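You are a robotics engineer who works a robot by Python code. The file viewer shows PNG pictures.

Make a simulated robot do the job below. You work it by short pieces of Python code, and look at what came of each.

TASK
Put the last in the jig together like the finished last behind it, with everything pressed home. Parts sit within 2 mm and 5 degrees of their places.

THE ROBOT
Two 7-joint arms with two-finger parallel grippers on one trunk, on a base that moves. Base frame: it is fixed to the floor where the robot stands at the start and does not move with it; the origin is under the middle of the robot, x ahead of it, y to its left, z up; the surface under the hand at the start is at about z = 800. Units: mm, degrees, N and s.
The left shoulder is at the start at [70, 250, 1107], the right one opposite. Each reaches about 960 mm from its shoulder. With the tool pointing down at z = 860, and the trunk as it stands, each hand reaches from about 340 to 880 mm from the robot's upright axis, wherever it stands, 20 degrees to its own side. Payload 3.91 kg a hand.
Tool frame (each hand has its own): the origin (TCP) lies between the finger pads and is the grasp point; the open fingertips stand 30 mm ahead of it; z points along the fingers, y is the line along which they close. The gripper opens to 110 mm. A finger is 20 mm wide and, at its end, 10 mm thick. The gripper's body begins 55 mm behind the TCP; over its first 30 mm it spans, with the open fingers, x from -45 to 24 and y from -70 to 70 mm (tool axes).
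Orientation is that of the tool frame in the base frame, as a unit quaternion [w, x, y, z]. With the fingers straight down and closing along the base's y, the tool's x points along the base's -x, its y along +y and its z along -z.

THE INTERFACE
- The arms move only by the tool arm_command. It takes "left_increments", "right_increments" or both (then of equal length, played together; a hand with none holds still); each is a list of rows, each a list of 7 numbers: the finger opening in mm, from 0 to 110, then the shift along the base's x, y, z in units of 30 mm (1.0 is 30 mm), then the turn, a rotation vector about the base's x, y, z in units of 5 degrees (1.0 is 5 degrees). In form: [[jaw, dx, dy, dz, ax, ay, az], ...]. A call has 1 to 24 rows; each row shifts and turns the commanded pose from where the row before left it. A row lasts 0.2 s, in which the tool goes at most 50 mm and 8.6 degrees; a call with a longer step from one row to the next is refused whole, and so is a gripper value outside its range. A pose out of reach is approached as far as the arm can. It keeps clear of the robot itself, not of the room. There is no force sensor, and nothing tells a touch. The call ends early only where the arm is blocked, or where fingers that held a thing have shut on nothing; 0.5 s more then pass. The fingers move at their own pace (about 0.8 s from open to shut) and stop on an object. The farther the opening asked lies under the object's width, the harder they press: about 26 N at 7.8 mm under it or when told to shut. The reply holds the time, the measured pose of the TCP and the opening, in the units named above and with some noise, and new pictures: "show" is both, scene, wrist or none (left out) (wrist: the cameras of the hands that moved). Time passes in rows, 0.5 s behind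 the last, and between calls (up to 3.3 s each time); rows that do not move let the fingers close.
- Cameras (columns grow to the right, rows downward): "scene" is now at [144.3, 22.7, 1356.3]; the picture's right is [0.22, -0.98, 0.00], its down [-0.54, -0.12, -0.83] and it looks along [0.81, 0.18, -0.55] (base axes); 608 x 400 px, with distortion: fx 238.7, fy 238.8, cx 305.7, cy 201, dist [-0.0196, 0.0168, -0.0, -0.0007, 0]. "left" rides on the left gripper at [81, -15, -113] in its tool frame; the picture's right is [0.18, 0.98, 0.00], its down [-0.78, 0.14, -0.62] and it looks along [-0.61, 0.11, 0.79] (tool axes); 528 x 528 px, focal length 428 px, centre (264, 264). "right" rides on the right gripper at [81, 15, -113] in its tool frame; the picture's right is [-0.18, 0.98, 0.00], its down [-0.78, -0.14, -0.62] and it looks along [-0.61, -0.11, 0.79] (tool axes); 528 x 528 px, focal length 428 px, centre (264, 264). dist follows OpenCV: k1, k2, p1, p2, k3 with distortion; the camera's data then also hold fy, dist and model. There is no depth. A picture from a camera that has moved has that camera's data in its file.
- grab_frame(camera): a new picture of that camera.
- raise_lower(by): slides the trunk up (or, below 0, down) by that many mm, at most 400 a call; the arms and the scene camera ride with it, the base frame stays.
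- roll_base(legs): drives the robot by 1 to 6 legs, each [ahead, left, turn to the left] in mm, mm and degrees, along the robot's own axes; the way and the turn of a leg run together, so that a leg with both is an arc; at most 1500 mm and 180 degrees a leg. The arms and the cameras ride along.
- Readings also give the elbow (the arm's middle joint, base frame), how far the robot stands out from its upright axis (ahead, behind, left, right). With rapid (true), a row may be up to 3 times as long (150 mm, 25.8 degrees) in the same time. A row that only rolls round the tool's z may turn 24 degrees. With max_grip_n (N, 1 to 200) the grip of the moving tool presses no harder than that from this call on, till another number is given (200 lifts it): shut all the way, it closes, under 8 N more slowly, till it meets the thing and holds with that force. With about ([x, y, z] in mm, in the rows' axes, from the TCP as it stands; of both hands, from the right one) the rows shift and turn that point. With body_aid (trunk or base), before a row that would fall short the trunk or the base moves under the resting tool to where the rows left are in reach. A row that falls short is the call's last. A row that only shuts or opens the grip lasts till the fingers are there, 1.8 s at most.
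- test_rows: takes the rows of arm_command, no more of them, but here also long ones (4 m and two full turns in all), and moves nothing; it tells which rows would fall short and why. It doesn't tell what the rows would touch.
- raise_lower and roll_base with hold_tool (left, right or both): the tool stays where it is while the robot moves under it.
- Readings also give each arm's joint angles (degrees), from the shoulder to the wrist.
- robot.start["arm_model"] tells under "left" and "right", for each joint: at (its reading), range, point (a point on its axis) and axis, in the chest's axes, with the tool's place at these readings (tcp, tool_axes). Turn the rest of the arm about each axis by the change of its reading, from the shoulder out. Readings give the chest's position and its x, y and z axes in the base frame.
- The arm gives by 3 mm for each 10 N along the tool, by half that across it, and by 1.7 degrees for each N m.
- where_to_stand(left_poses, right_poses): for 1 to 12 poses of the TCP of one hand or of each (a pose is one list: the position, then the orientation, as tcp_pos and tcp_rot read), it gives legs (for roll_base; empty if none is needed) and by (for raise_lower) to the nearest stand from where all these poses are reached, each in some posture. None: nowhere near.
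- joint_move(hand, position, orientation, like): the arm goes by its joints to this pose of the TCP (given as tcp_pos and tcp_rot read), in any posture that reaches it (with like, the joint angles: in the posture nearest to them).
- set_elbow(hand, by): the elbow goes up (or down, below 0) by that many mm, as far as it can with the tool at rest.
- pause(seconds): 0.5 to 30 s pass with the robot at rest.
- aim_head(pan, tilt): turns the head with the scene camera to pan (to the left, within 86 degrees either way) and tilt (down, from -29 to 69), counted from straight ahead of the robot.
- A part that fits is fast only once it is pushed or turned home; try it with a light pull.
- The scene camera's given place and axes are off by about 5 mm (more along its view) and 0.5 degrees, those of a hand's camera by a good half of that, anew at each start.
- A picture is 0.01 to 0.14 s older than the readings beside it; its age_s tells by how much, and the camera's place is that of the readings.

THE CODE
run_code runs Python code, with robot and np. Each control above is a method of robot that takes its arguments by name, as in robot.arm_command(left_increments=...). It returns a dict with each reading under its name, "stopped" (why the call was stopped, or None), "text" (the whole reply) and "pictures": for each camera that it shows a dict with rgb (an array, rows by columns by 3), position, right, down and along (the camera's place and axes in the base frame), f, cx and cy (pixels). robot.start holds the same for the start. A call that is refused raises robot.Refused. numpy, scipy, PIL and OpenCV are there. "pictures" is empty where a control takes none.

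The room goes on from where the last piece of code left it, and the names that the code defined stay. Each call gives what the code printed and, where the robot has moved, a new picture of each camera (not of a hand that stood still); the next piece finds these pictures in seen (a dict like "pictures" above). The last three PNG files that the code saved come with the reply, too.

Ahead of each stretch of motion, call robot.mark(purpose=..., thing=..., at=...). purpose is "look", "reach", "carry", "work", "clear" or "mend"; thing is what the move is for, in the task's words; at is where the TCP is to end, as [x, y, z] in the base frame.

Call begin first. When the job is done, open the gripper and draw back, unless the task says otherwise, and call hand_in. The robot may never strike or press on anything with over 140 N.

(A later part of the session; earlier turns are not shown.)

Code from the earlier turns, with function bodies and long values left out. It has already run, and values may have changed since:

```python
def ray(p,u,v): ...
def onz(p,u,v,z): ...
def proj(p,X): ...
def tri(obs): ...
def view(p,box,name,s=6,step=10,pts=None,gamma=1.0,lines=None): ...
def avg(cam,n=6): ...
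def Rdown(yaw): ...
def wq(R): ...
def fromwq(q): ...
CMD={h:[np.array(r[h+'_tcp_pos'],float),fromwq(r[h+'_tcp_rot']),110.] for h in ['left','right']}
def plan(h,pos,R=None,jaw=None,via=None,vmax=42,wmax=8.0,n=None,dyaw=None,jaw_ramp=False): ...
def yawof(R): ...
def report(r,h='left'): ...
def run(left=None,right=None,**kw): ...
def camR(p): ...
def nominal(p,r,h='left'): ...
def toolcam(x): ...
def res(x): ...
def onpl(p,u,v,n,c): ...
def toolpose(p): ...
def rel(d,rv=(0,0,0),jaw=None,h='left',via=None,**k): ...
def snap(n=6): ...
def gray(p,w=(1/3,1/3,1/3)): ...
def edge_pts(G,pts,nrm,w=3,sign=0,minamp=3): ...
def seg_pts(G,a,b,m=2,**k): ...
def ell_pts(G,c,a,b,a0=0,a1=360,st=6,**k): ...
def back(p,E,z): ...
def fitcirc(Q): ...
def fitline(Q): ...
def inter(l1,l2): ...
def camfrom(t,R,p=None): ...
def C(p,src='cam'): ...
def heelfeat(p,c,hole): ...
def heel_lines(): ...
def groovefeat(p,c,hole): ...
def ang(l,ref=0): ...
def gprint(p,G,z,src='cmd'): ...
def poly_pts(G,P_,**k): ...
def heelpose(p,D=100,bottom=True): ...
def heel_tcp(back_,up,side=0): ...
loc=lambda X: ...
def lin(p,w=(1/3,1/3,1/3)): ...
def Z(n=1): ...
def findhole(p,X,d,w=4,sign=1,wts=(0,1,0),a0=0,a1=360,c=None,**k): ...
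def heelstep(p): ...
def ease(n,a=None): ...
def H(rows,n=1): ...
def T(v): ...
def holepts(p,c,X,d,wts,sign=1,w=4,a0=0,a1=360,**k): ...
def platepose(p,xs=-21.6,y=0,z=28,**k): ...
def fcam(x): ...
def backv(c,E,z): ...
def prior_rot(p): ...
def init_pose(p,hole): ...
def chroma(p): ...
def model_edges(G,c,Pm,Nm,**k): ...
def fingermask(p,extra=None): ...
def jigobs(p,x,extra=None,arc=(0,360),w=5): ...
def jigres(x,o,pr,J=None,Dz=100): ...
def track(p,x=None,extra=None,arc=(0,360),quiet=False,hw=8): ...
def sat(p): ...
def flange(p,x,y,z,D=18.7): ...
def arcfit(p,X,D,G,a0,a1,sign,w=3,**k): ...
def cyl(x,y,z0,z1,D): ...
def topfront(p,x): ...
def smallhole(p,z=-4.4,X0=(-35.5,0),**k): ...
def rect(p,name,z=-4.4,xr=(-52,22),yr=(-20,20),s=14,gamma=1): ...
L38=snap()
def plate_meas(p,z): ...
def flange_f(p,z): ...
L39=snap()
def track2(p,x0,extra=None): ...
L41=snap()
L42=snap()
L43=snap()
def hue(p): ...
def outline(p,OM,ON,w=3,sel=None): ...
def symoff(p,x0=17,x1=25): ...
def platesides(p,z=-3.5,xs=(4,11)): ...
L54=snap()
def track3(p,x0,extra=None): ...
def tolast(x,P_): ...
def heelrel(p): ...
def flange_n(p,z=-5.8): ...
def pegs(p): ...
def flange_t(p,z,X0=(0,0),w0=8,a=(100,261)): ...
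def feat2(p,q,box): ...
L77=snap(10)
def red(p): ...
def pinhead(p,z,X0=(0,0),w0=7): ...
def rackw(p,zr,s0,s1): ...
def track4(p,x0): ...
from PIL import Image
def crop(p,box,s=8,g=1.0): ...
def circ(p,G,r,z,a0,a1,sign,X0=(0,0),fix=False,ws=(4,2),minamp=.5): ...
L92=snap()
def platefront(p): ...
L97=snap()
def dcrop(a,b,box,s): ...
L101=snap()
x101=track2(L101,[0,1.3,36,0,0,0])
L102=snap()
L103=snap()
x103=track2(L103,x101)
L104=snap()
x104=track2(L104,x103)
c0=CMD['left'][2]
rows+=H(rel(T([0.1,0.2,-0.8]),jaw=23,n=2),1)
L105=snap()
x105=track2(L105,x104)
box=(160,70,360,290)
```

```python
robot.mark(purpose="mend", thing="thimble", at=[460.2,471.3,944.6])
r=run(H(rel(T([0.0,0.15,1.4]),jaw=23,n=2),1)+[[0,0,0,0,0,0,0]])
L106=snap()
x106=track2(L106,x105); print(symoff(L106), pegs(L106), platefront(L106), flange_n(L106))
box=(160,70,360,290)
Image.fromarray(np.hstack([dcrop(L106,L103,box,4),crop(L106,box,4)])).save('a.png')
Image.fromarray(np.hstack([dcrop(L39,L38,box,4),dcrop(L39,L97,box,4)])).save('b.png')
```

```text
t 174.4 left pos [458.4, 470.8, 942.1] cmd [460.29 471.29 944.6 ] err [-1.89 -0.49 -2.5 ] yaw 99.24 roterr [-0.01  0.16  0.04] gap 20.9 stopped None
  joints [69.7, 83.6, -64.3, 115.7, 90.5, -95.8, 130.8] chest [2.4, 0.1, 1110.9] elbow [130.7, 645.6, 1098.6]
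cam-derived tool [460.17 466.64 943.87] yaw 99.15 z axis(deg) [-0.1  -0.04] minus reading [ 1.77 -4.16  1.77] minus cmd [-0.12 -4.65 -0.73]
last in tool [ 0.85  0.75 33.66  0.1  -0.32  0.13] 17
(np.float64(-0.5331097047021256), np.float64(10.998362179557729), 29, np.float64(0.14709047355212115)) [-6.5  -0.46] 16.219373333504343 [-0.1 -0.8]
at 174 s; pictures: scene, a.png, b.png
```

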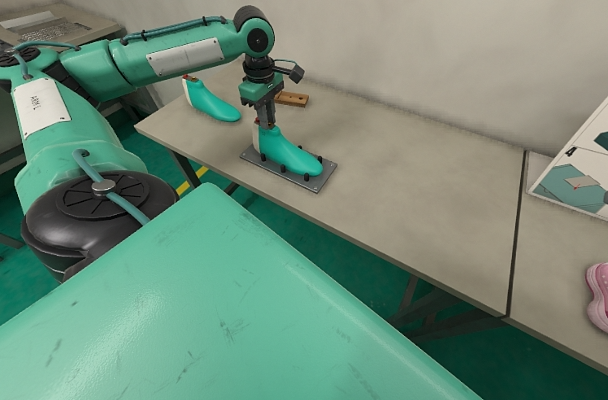

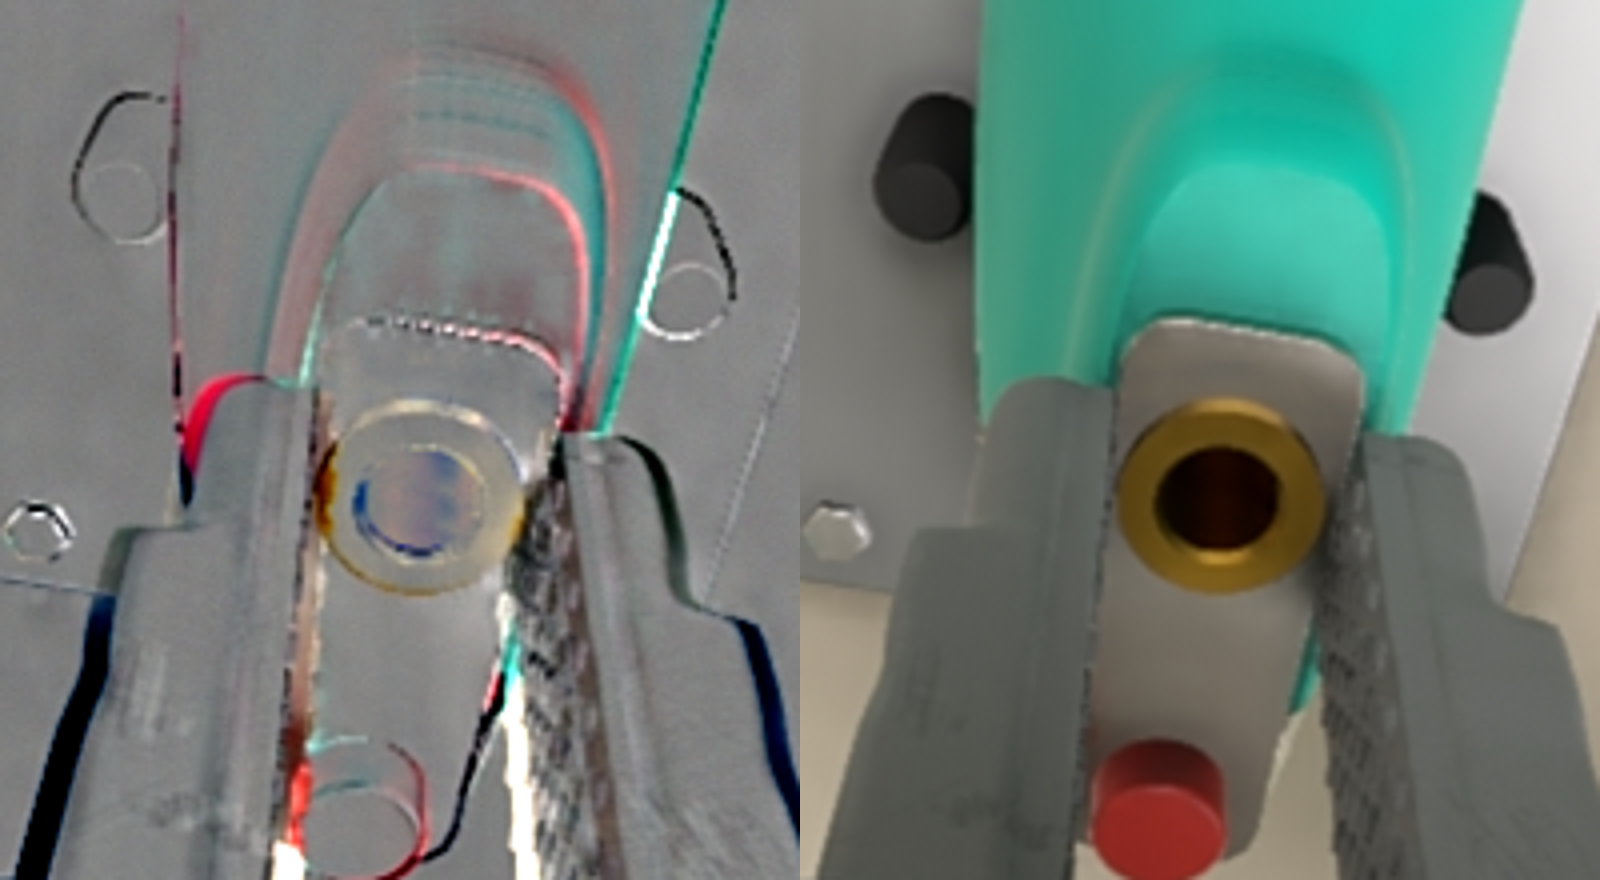

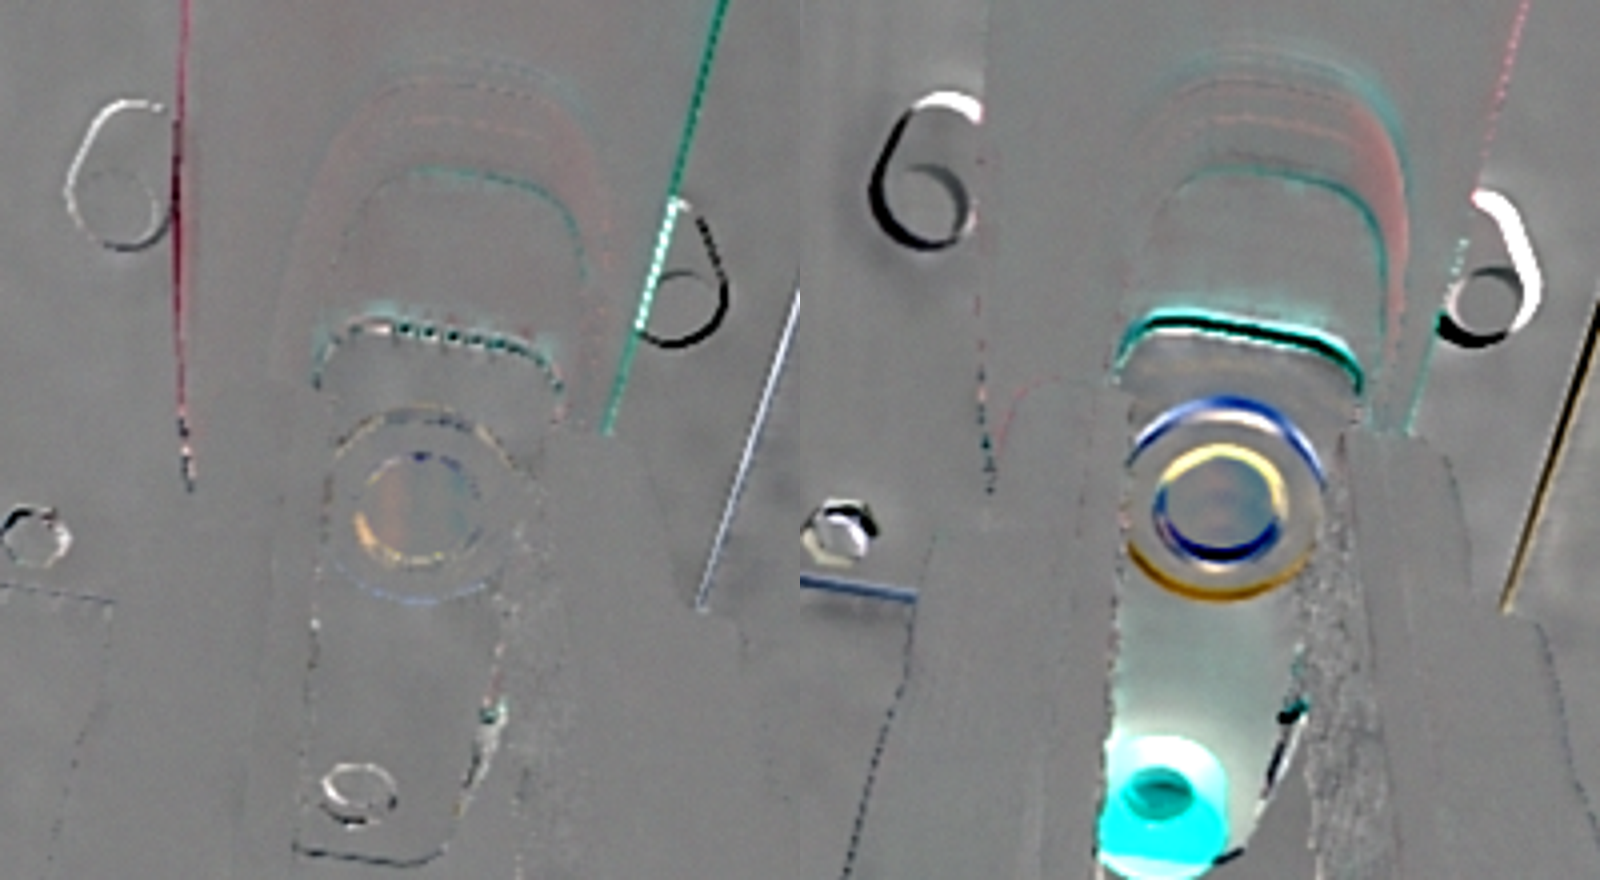

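```python
robot.mark(purpose="work", thing="thimble", at=[460.3,471.0,946.6])
c0=CMD['left'][0].copy(); j0=CMD['left'][2]; CMD['left'][2]=24.5
rows=[[24.5,0,0,0,0,0,0]]+H(rel(T([0.3,0,-6.5]),jaw=24.5,n=2),1)+[[12.5,0,0,0,0,0,0]]
CMD['left'][0]=c0+T([0.3,0,-6.5]); CMD['left'][2]=12.5
rows+=H(rel(T([0,0,15.0]),jaw=12.5,n=6),2)
CMD['left'][0]=c0; CMD['left'][2]=j0
r=run(rows)
L107=snap()
x107=track2(L107,[0.3,1.2,37.6,0,0,0]); print(symoff(L107), pegs(L107), platefront(L107), flange_n(L107))
box=(160,70,360,290)
Image.fromarray(np.hstack([crop(L43,box,4),crop(L107,box,4)])).save('a.png')
for p in (L42,L43): print(p['x'],symoff(p), pegs(p), platefront(p), flange_n(p))
```

```text
t 177.5 left pos [457.3, 469.7, 946.9] cmd [460.34 470.99 936.1 ] err [-3.04 -1.29 10.8 ] yaw 99.25 roterr [ 0.2  -0.47  0.04] gap 13.0 stopped None
  joints [69.5, 83.7, -63.8, 115.8, 90.1, -95.7, 131.0] chest [2.1, -0.7, 1110.0] elbow [130.7, 645.6, 1098.6]
cam-derived tool [459.56 465.45 946.68] yaw 99.41 z axis(deg) [0.58 0.13] minus reading [ 2.26 -4.25 -0.22] minus cmd [-0.78 -5.54 10.58]
last in tool [-0.41  0.96 37.37 -0.58 -0.17  0.15] 17
(np.float64(-0.5583962486600371), np.float64(10.996060797044915), 29, np.float64(0.09961560225528189)) [-6.5  -0.58] 16.305619316579815 [-0.07 -0.97]
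[-0.69  0.5  37.6   0.19 -0.42  0.11] (np.float64(-0.284982989225282), np.float64(10.971089058733464), 28, np.float64(0.10610677907481404)) [-5.53 -0.59] 16.26257460808639 [ 0.12 -0.17]
[-0.57  0.78 37.68 -0.4  -0.19  0.1 ] (np.float64(-0.08470161522311537), np.float64(11.054209780510481), 28, np.float64(0.0671399758065562)) [-5.57 -0.63] 16.24385797325963 [ 0.05 -0.11]
at 178 s; pictures: scene, left, a.png
```

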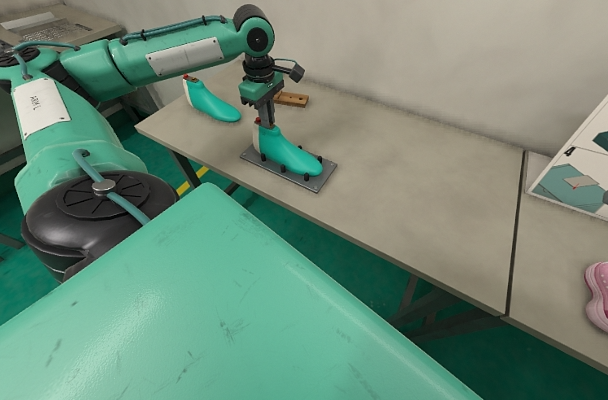

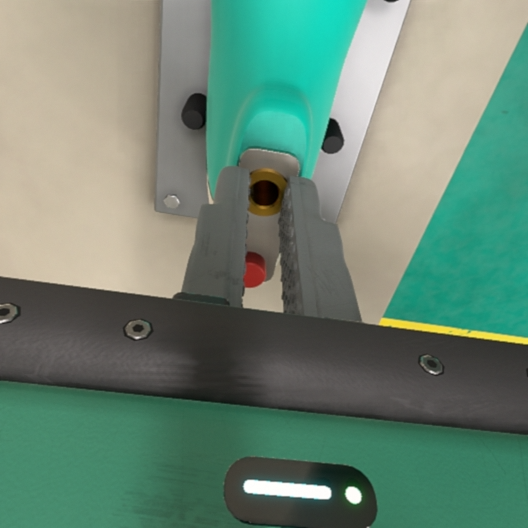

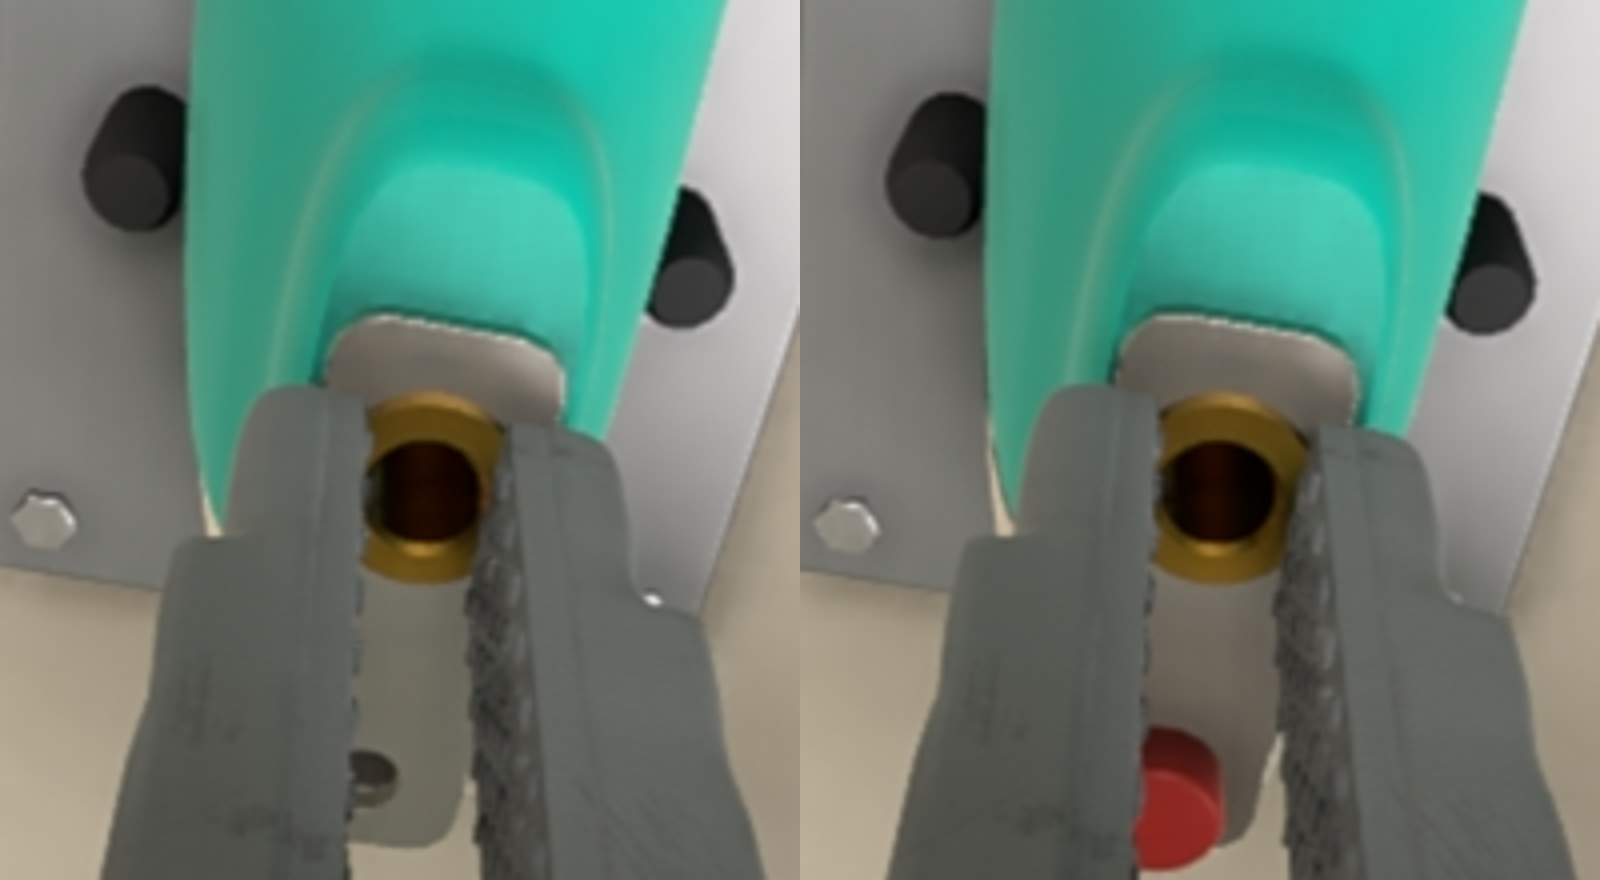

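```python
def chain(*steps):
    """steps: (tool-axes shift, jaw, n) or ('hold',n); returns rows, CMD is left untouched"""
    c0=CMD['left'][0].copy(); j0=CMD['left'][2]; rows=[]
    for s_ in steps:
        if s_[0] is None:
            rows+=[[s_[1],0,0,0,0,0,0]]*s_[2]; CMD['left'][2]=s_[1]
        else:
            CMD['left'][2]=s_[1]; rows+=rel(T(s_[0]),jaw=s_[1],n=s_[2]); CMD['left'][0]=CMD['left'][0]+T(s_[0])
    CMD['left'][0]=c0; CMD['left'][2]=j0
    return rows
robot.mark(purpose="mend", thing="thimble", at=[460.3,471.0,945.3])
r=run(chain(([0,0,-11.4],12.5,3),(None,24,1),([0,0,2.2],24,2),(None,24,1)))
L108=snap()
def st(p,x0):
    x=track2(p,x0); s_=symoff(p); f_=flange_n(p)
    print('sym %.2f (n %d) flange'%(s_[0],s_[2]),f_,'off y %.2f'%(f_[1]-s_[0]),'bore in tool',np.array([x[0]+.1,x[1]+s_[0]]),'pegs',pegs(p),'plate front %.2f'%platefront(p)); return x
x108=st(L108,[0.3,1.2,35.8,0,0,0])
view(L108,(160,80,380,300),'a.png',4,20)
```

```text
t 179.2 left pos [458.1, 470.1, 945.0] cmd [460.34 470.99 945.3 ] err [-2.24 -0.89 -0.3 ] yaw 99.17 roterr [-0.    0.   -0.03] gap 24.0 stopped None
  joints [69.4, 83.5, -63.7, 115.9, 90.4, -96.1, 131.1] chest [3.9, 0.8, 1109.8] elbow [131.0, 647.8, 1096.6]
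cam-derived tool [460.67 466.44 943.86] yaw 99.20 z axis(deg) [ 0.03 -0.08] minus reading [ 2.57 -3.66 -1.14] minus cmd [ 0.32 -4.56 -1.44]
last in tool [-0.68  1.16 35.83 -0.05 -0.32  0.14] 17
sym -0.67 (n 29) flange [-0.07 -1.02] off y -0.35 bore in tool [-0.58  0.49] pegs [-6.43 -0.57] plate front 16.29
at 179 s; pictures: scene, left, a.png
```

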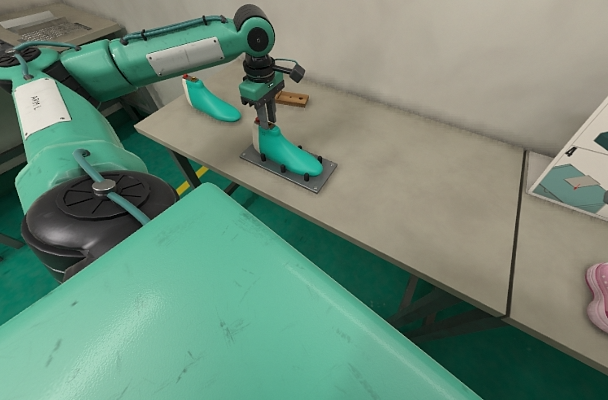

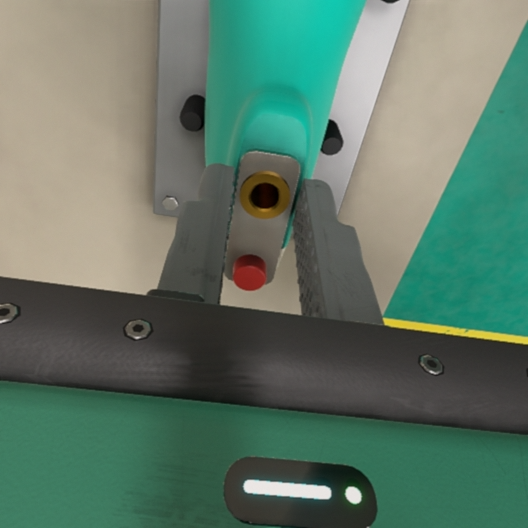

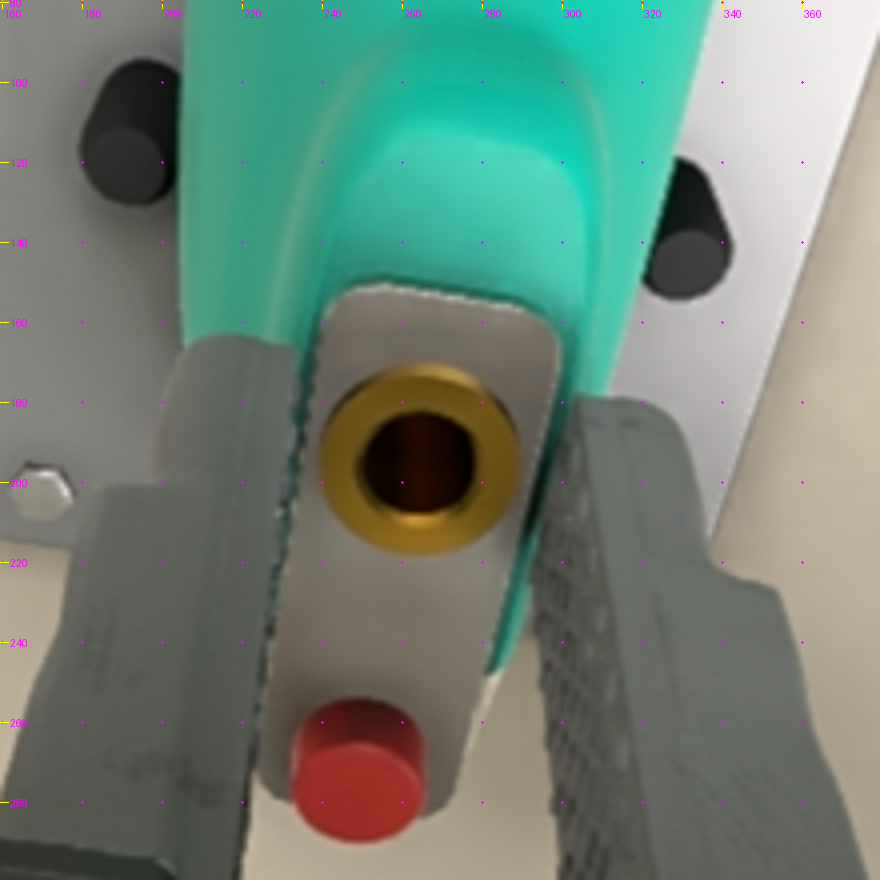

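```python
robot.mark(purpose="mend", thing="thimble", at=[460.3,471.0,979.0])
r=run(chain((None,0,1)))
L109=snap(); x109=st(L109,x108)
print(r['left_gap'] if 'left_gap' in r else [k for k in r.keys()])
box=(160,70,360,290)
Image.fromarray(np.hstack([dcrop(L109,L108,box,4),crop(L109,box,4)])).save('a.png')
```

```text
t 179.8 left pos [458.2, 470.4, 945.0] cmd [460.34 470.99 945.3 ] err [-2.14 -0.59 -0.3 ] yaw 99.17 roterr [-0.09  0.07 -0.03] gap 17.6 stopped None
  joints [69.4, 83.5, -63.7, 115.8, 90.4, -96.1, 131.1] chest [3.8, 0.8, 1109.8] elbow [131.0, 647.8, 1096.6]
cam-derived tool [460.7  466.65 943.84] yaw 99.22 z axis(deg) [-0.04 -0.12] minus reading [ 2.5  -3.75 -1.16] minus cmd [ 0.36 -4.34 -1.46]
last in tool [-0.42  1.26 35.53  0.04 -0.37  0.15] 17
sym -0.80 (n 28) flange [-0.09 -1.2 ] off y -0.40 bore in tool [-0.32  0.45] pegs [-6.32 -0.6 ] plate front 16.26
['stopped', 'text', 't', 'left_tcp_pos', 'left_tcp_rot', 'left_finger_gap', 'left_joint angles', 'left_elbow', 'right_tcp_pos', 'right_tcp_rot', 'right_finger_gap', 'right_joint angles', 'right_elbow', "left joints allow a turn about the tool's z of", 'trunk travel left (down, up)', 'robot x, y, heading', 'stands out', 'chest position', 'chest axes', 'head pan, tilt', 'pictures']
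at 180 s; pictures: scene, left, a.png
```

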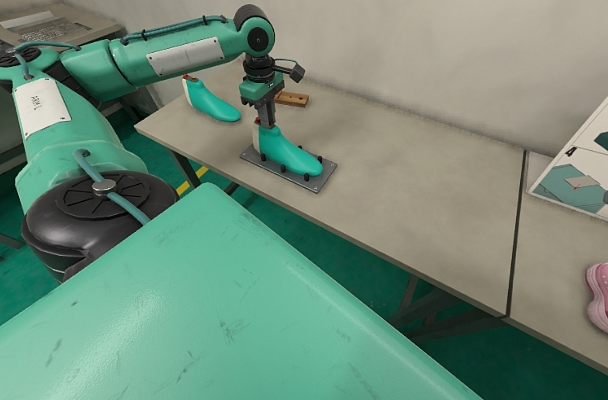

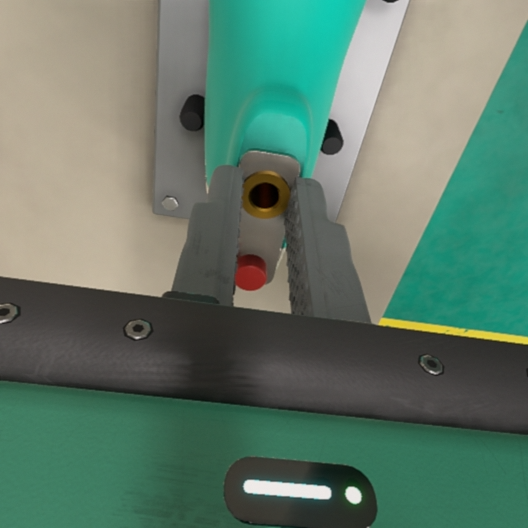

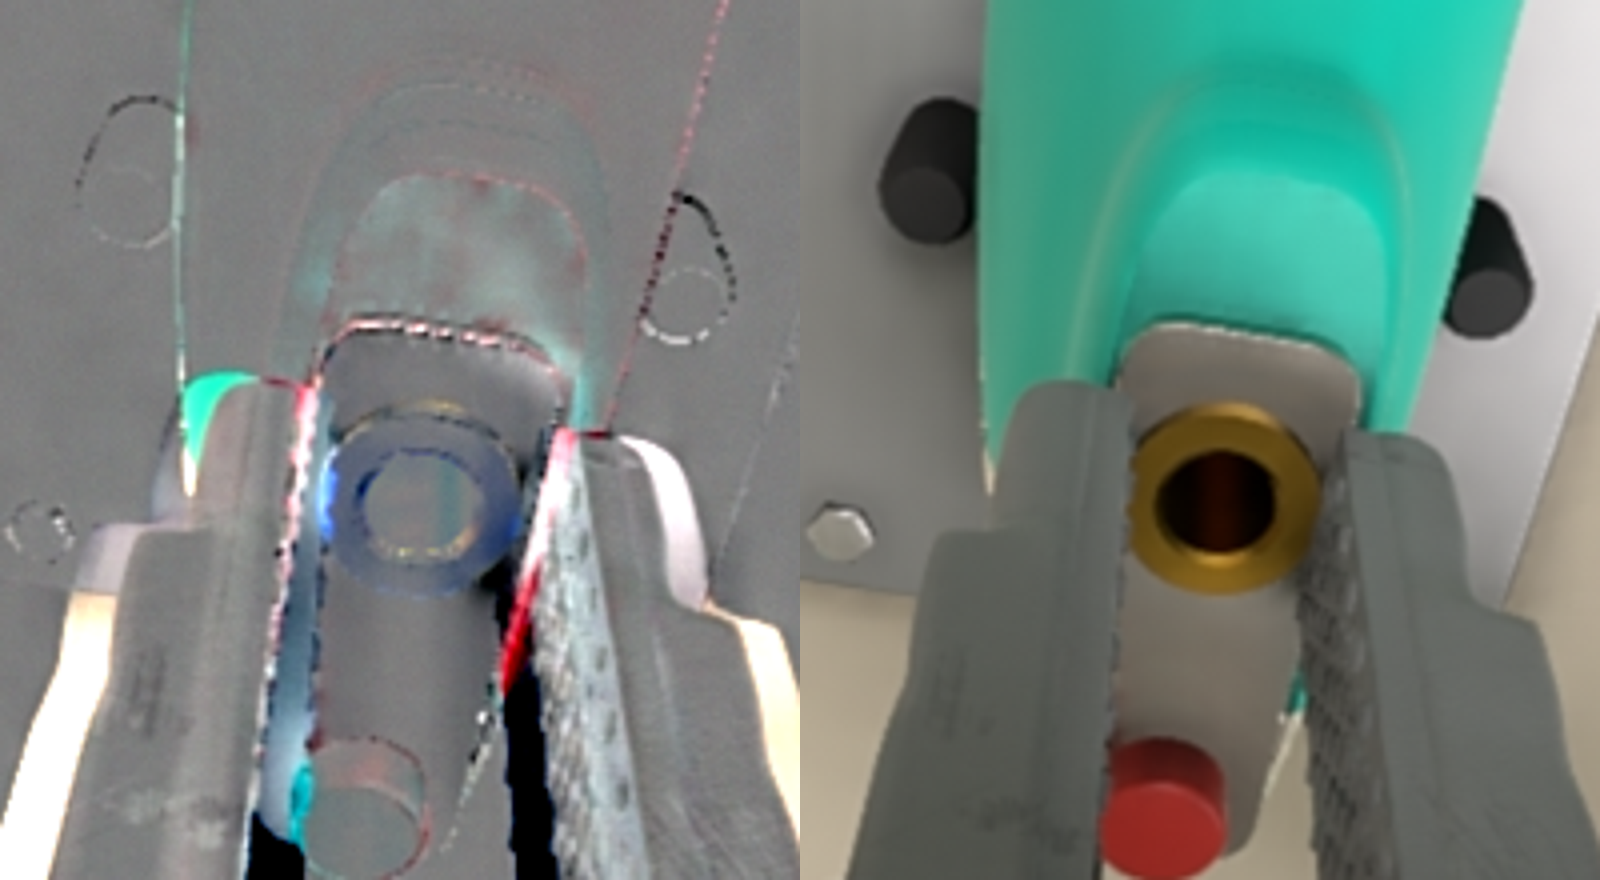

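```python
r=run(chain(([0.2,0.2,-34.7],0,7),(None,0,1)))
L110=snap()
x110=track2(L110,[0,1.2,70.5,0,0,0]); s_=symoff(L110); print('bore',x110[0]+.1,x110[1]+s_[0], pegs(L110), platefront(L110))
p=L110; z=p['x'][2]; G=lin(p,(1,0,0))
try:
    print('hole',arcfit(p,[x110[0]+platefront(p)-16.1,x110[1]+s_[0],z-3],15,G,-60,50,1,w=2))
    print('tip',arcfit(p,[-0.6,0.1,64.5],14,G,-60,50,-1,w=2))
except Exception as e: print(e)
view(L110,(160,60,380,280),'a.png',5,20)
```

```text
t 180.8 left pos [458.1, 471.0, 956.6] cmd [460.18 470.76 980.  ] err [ -2.08   0.24 -23.4 ] yaw 99.17 roterr [-0.07 -0.09 -0.03] gap 0.0 stopped stopped in row 3 (left hand): the held thing left the tool; the commanded pose is now the measured one
  joints [70.3, 83.4, -62.7, 115.6, 91.3, -97.7, 131.0] chest [3.9, 0.9, 1109.8] elbow [131.7, 645.6, 1098.0]
t: 180.8
left_tcp_pos: [458.1, 471.0, 956.6]
left_tcp_rot: [0.0, 0.761, -0.648, 0.001]
left_finger_gap: 0.0
left_joint angles: [70.3, 83.4, -62.7, 115.6, 91.3, -97.7, 131.0]
left_elbow: [131.7, 645.6, 1098.0]
right_tcp_pos: [476.6, -189.6, 1116.4]
right_tcp_rot: [-0.001, 0.0, 1.0, -0.001]
right_finger_gap: 110.2
right_joint angles: [111.3, 46.1, -84.1, 114.2, -67.4, 102.9, -108.6]
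right_elbow: [340.4, -524.7, 1217.6]
left joints allow a turn about the tool's z of: [300.0, -40.0]
trunk travel left (down, up): [-545.0, 395.0]
robot x, y, heading: [-1.4, -3.2, 0.2]
stands out: [526.0, 290.0, 720.0, 595.0]
chest position: [3.9, 0.9, 1109.8]
chest axes: [[1.0, 0.0, -0.0031], [0.0, 1.0, -0.0009], [0.0031, 0.0009, 1.0]]
head pan, tilt: [39.9, 54.9]
stopped in row 3 (left hand): the held thing left the tool; the commanded pose is now the measured one
cam-derived tool [459.99 467.68 957.78] yaw 99.17 z axis(deg) [ 0.02 -0.07] minus reading [ 1.89 -3.32  1.18] minus cmd [ -0.19  -3.09 -22.22]
code45:6: RuntimeWarning: invalid value encountered in divide
  N=np.c_[Tn[:,1],-Tn[:,0]]; N*=np.sign((N*(B-A)).sum(1))[:,None]; N/=np.linalg.norm(N,axis=1)[:,None]
last in tool [ 482.18   46.93 -210.     -0.08   -0.33   -0.02] 0
numpy/_core/_methods.py:222: RuntimeWarning: Degrees of freedom <= 0 for slice
  ret = _var(a, axis=axis, dtype=dtype, out=out, ddof=ddof,
numpy/_core/_methods.py:180: RuntimeWarning: invalid value encountered in divide
  arrmean = um.true_divide(arrmean, div, out=arrmean,
numpy/_core/_methods.py:214: RuntimeWarning: invalid value encountered in scalar divide
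  ret = ret.dtype.type(ret / rcount)
bore 482.27526031170686 46.92801008594367 [-8.5  0. ] nan
Initial guess is outside of provided bounds
at 181 s; pictures: scene, left, a.png
```

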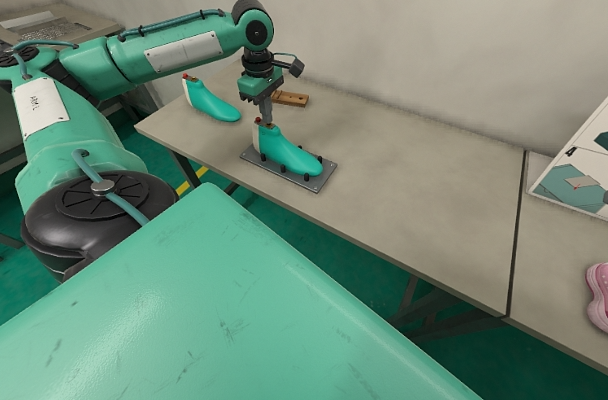

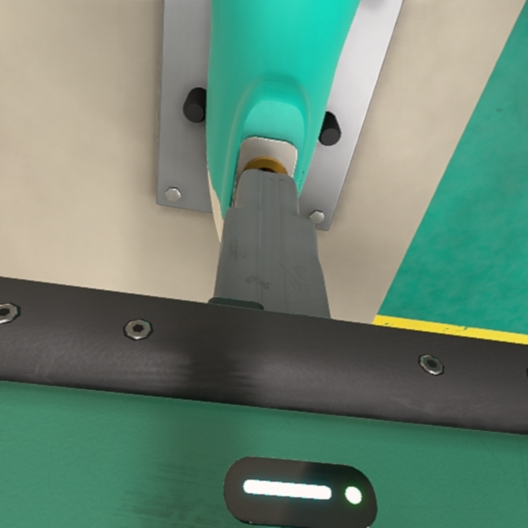

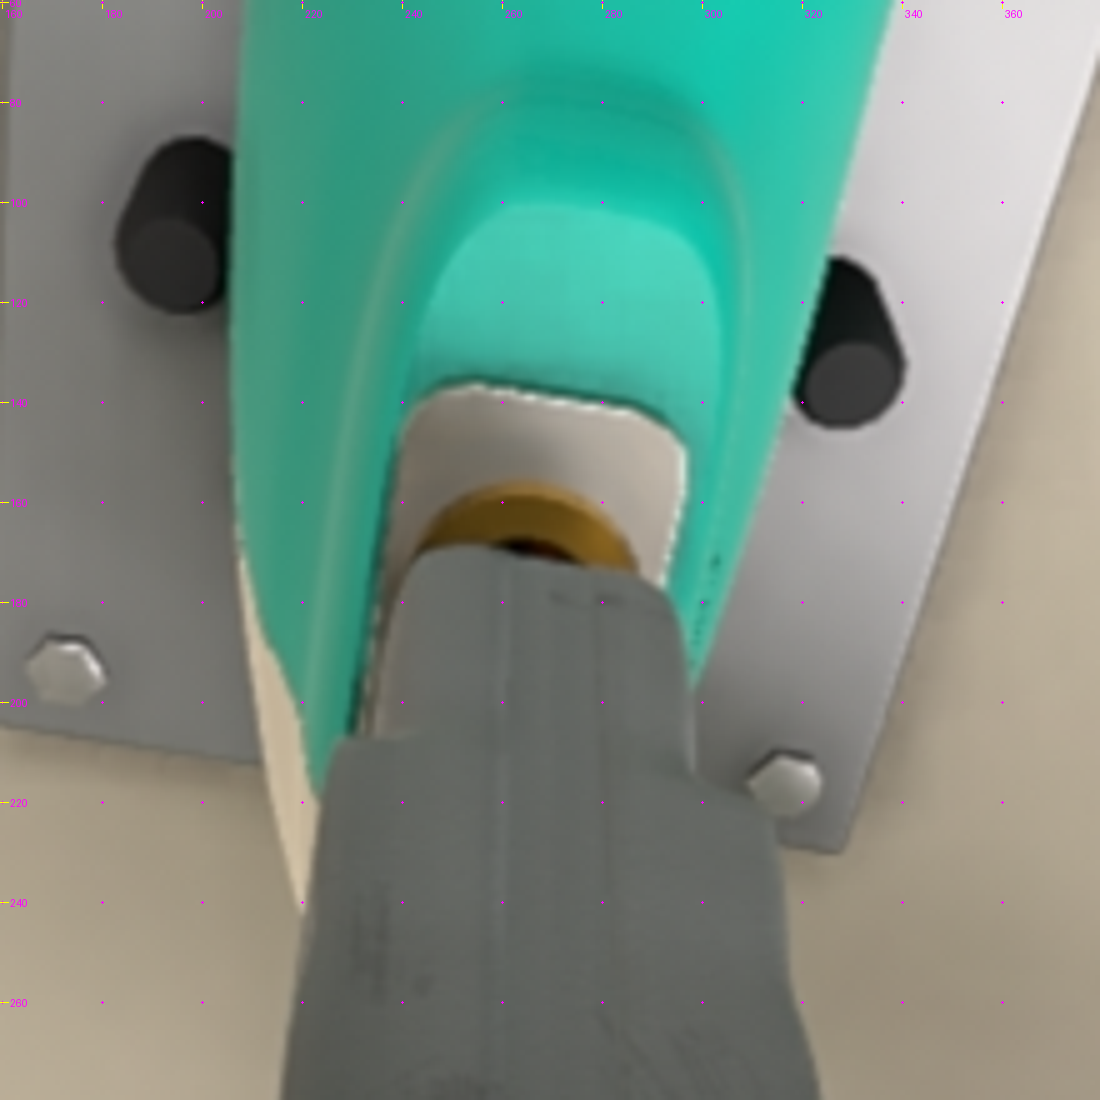

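```python
x110=track2(L110,[0.5,1.2,48.5,0,0,0]); s_=symoff(L110); print('sym',np.array(s_),'bore',x110[0]+.1,x110[1]+s_[0], pegs(L110), platefront(L110))
CMD['left'][0]=np.array([460.3,471.0,909+x110[2]])+T([-(x110[0]+0.2),-(x110[1]-1.2),0]); CMD['left'][2]=0
print(CMD['left'][0])
for k in ['L41','L42','L44','L54','L77','L92','L105','L108','L110']:
    p=globals()[k]; s_=symoff(p)[0]
    f_=circ(p,sat(p) if 0 else -hue(p) if 0 else np.log(lin(p,(0,0,1))+1)-np.log(lin(p,(1,0,0))+1),9.55,-3.3,-50,51,1,X0=(0,s_),fix=True,minamp=.01)
    print(k,'z %.1f'%p['x'][2],'front arc',f_,'off y %.2f'%(f_[1]-s_),'pf %.2f'%platefront(p))
```

```text
last in tool [ 0.36  1.09 46.13 -0.08 -0.33  0.09] 17
sym [-0.98 11.03 27.    0.04] bore 0.46099865852551314 0.10905549334408737 [-6.3  -0.53] 16.23580081469143
[460.1  471.54 955.13]
L41 z 44.4 front arc [-0.92 -0.1  19.1   0.17] off y -0.02 pf 15.95
L42 z 37.6 front arc [-0.12 -0.41 19.1   0.37] off y -0.13 pf 16.26
L44 z 33.2 front arc [-0.17 -0.24 19.1   0.4 ] off y -0.03 pf 16.34
L54 z 34.1 front arc [-0.58 -0.17 19.1   0.4 ] off y -0.23 pf 16.52
L77 z 51.1 front arc [-0.36 -0.95 19.1   0.36] off y 0.02 pf 16.31
L92 z 36.5 front arc [-0.53 -0.76 19.1   0.33] off y -0.10 pf 16.33
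L105 z 36.8 front arc [-0.35 -1.58 19.1   0.31] off y -0.43 pf 16.25
L108 z 35.8 front arc [-0.82 -1.4  19.1   0.4 ] off y -0.73 pf 16.29
L110 z 46.1 front arc [-0.88 -1.68 19.1   0.24] off y -0.70 pf 16.24
at 181 s; pictures: none, as the robot has not moved
```

```python
for z0 in (45,47,49): track2(L110,[0.4,1.1,z0,0,0,0])
x110=track2(L110,x110)
import cv2
def rectim(p,z=-5.8,s=14,xr=(-11,20),yr=(-13,13)):
    c=fcam(p['x']); y0=symoff(p)[0]
    X,Y=np.meshgrid(np.arange(xr[1],xr[0],-1/s),np.arange(yr[0],yr[1],1/s)+y0,indexing='ij')
    uv=proj(c,np.c_[X.ravel(),Y.ravel(),0*X.ravel()+z]).reshape(*X.shape,2).astype(np.float32)
    im=cv2.remap(np.asarray(p['rgb'],np.float32),uv[...,0],uv[...,1],cv2.INTER_CUBIC)
    im=(255*(np.clip(im,0,255)/255)**.75).astype(np.uint8)
    for r_ in (9.55,5.2):
        for a in np.radians(np.arange(0,360,10)):
            cv2.circle(im,(int(round((r_*np.sin(a)-yr[0])*s)),int(round((xr[1]-0.1-r_*np.cos(a))*s))),1,(0,0,255),-1)
    return im
Image.fromarray(np.vstack([np.hstack([rectim(p) for p in (L41,L92,L110)]),np.hstack([rectim(p) for p in (L77,L54,L108)])])).save('a.png')
```

```text
last in tool [ 0.36  1.09 46.13 -0.08 -0.33  0.09] 17
last in tool [ 0.36  1.09 46.13 -0.08 -0.33  0.09] 17
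last in tool [ 0.36  1.09 46.13 -0.08 -0.33  0.09] 17
last in tool [ 0.36  1.09 46.13 -0.08 -0.33  0.09] 17
at 181 s; pictures: a.png
```

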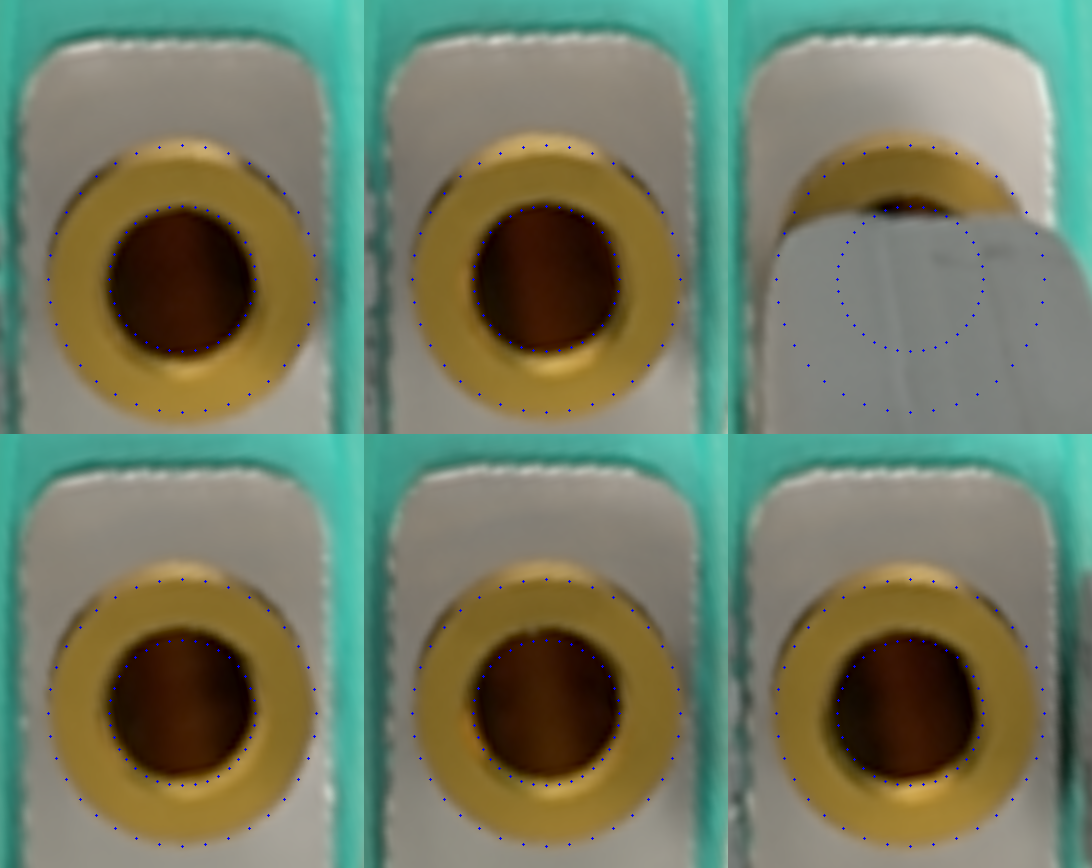

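```python
robot.mark(purpose="mend", thing="thimble", at=[460.2,471.3,945.2])
r=run(chain((None,24,1),([0.2,-0.1,10.0],24,4),(None,24,1)))
L111=snap(); x111=st(L111,[0.2,1.2,36.1,0,0,0])
print('pin',circ(L111,red(L111),6.85,-9.9,110,251,1,X0=(-36.5,-0.5),fix=True))
box=(160,70,360,290)
Image.fromarray(np.hstack([dcrop(L111,L108,box,4),crop(L111,box,4)])).save('a.png')
Image.fromarray(np.hstack([rectim(p) for p in (L105,L108,L111)])).save('b.png')
```

```text
t 182.3 left pos [457.5, 469.6, 946.7] cmd [460.23 471.35 945.13] err [-2.73 -1.75  1.57] yaw 99.17 roterr [-0.09  0.07 -0.03] gap 23.9 stopped None
  joints [69.2, 83.7, -63.3, 115.7, 90.7, -96.3, 130.8] chest [3.9, 0.9, 1109.8] elbow [133.0, 647.5, 1098.0]
cam-derived tool [459.52 467.89 947.39] yaw 99.20 z axis(deg) [-0.05 -0.16] minus reading [ 2.02 -1.71  0.69] minus cmd [-0.71 -3.47  2.26]
last in tool [ 1.16  0.81 37.68  0.04 -0.38  0.12] 17
sym -1.21 (n 14) flange [-0.06 -1.67] off y -0.46 bore in tool [ 1.26 -0.4 ] pegs [-6.31 -0.62] plate front 16.26
pin [-36.57  -1.21  13.7    0.05]
at 182 s; pictures: scene, left, a.png, b.png
```

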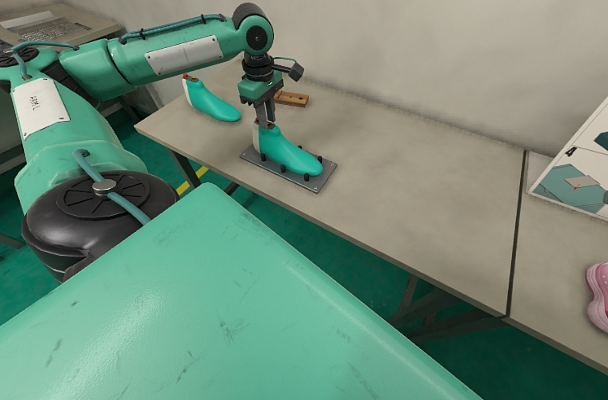

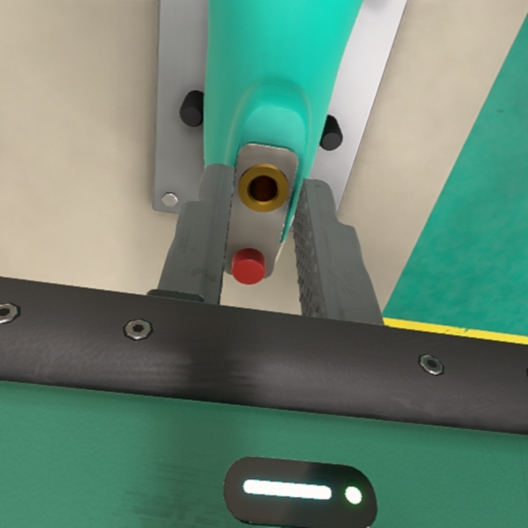

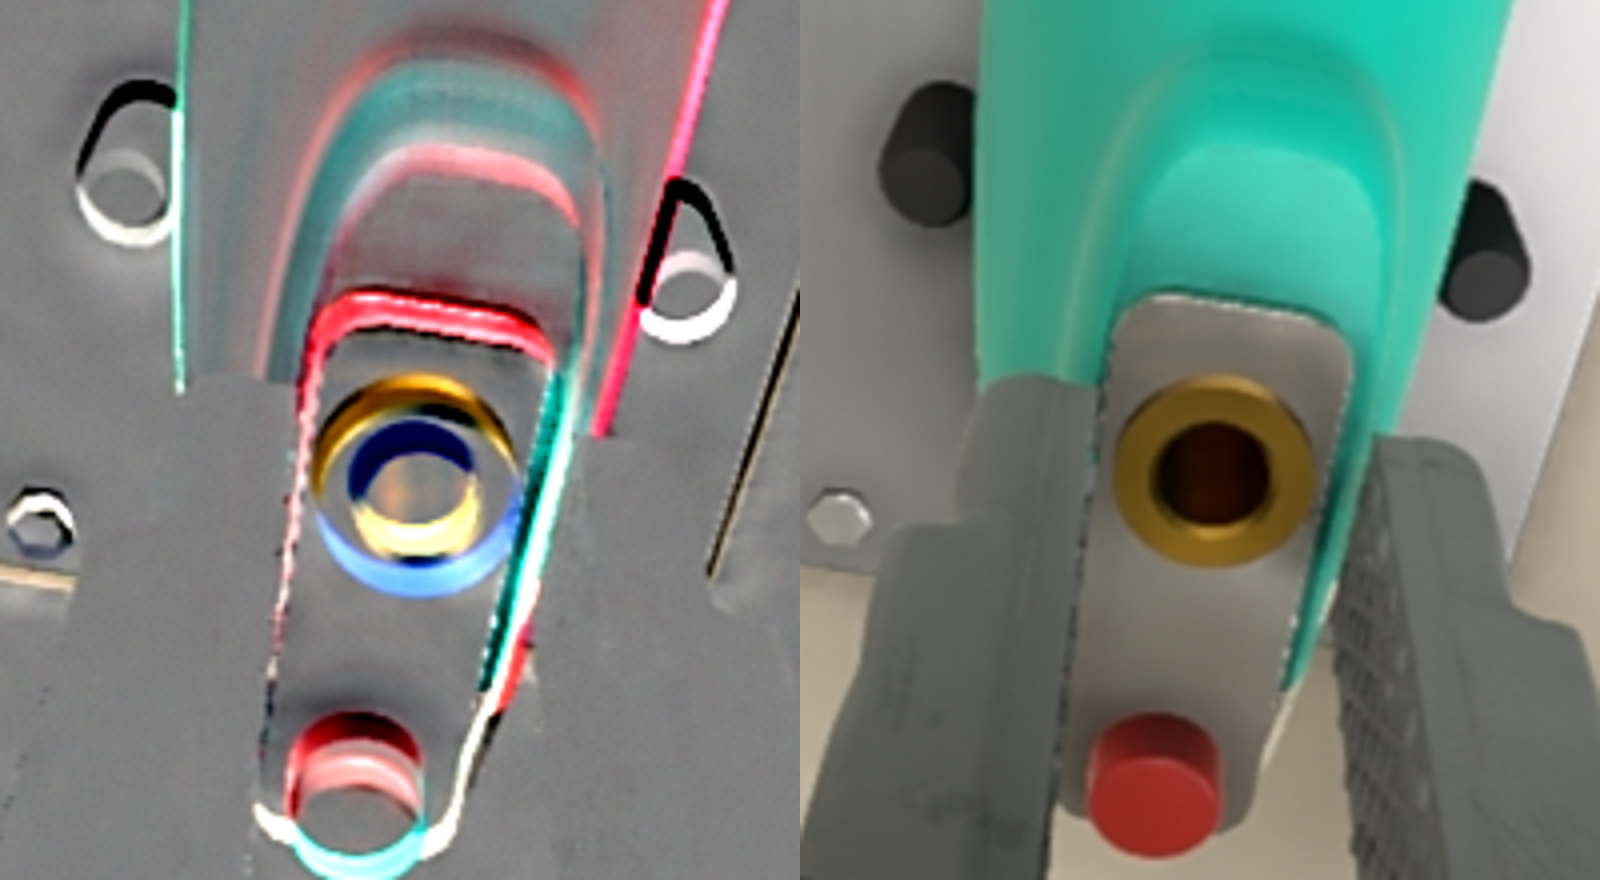

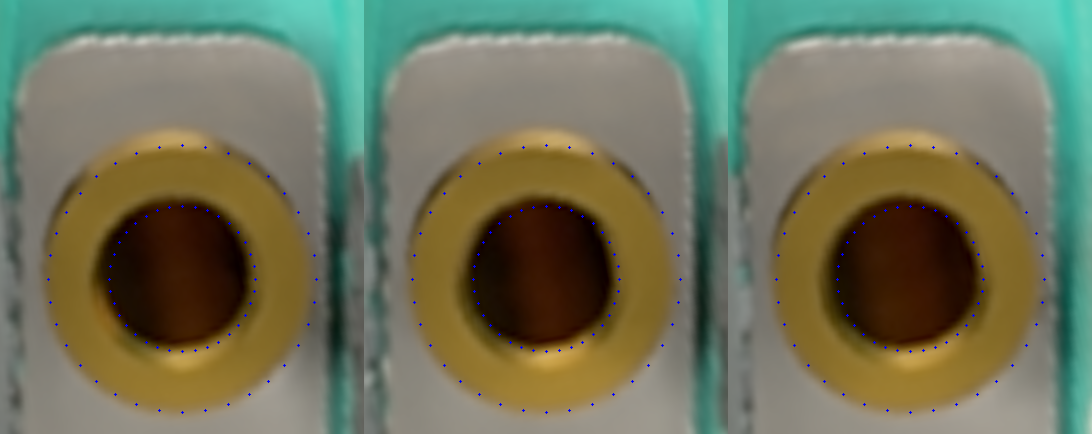

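```python
robot.mark(purpose="work", thing="thimble", at=[460.3,470.9,943.5])
r=run(chain(([0.4,0.0,1.6],24,2),(None,24,1)))
L112=snap(); x112=st(L112,[0.6,1.0,36.1,0,0,0])
print('thimble in tool',x112[:2]+flange_n(L112))
```

```text
t 183.2 left pos [457.4, 470.1, 946.2] cmd [460.29 470.96 943.53] err [-2.89 -0.86  2.67] yaw 99.17 roterr [-0.09  0.07 -0.03] gap 23.9 stopped None
  joints [69.1, 83.6, -63.4, 115.8, 90.5, -96.1, 131.0] chest [3.8, 0.8, 1109.8] elbow [130.3, 646.3, 1095.4]
cam-derived tool [460.08 465.69 944.41] yaw 99.34 z axis(deg) [ 0.03 -0.13] minus reading [ 2.68 -4.41 -1.79] minus cmd [-0.22 -5.27  0.87]
last in tool [-0.24  0.73 35.89  0.   -0.4   0.18] 17
sym -1.10 (n 16) flange [-0.09 -1.37] off y -0.27 bore in tool [-0.14 -0.37] pegs [-6.24 -0.48] plate front 16.28
thimble in tool [-0.33 -0.64]
at 183 s; pictures: scene
```

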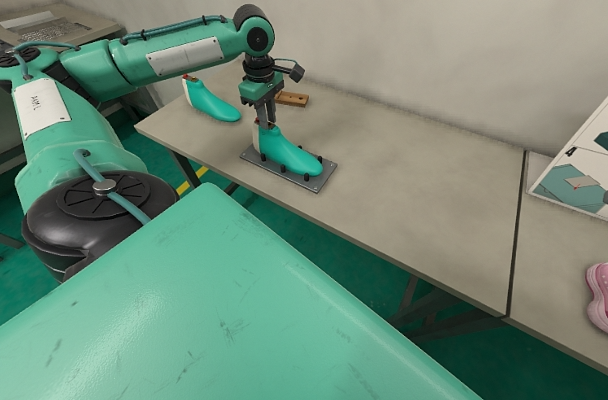

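```python
r=run(chain((None,0,1)),max_grip_n=3)
L113=snap(); x113=st(L113,x112)
print('thimble in tool',x113[:2]+flange_n(L113))
box=(160,70,360,290)
Image.fromarray(np.hstack([dcrop(L113,L112,box,4),crop(L113,box,4)])).save('a.png')
```

```text
t 184.5 left pos [457.9, 470.1, 945.8] cmd [460.29 470.96 943.53] err [-2.39 -0.86  2.27] yaw 99.24 roterr [-0.25  0.06  0.04] gap 18.3 stopped None
  joints [69.0, 83.5, -63.3, 115.7, 90.5, -96.1, 131.0] chest [3.8, 0.8, 1109.8] elbow [130.3, 646.3, 1095.4]
cam-derived tool [460.5  465.65 943.9 ] yaw 99.38 z axis(deg) [ 0.02 -0.14] minus reading [ 2.6  -4.45 -1.9 ] minus cmd [ 0.21 -5.31  0.37]
last in tool [-0.29  1.8  35.53  0.01 -0.42  0.14] 17
sym 0.10 (n 14) flange [-0.11 -1.61] off y -1.70 bore in tool [-0.19  1.9 ] pegs [-6.03 -0.68] plate front 16.28
thimble in tool [-0.4   0.19]
at 185 s; pictures: scene, left, a.png
```

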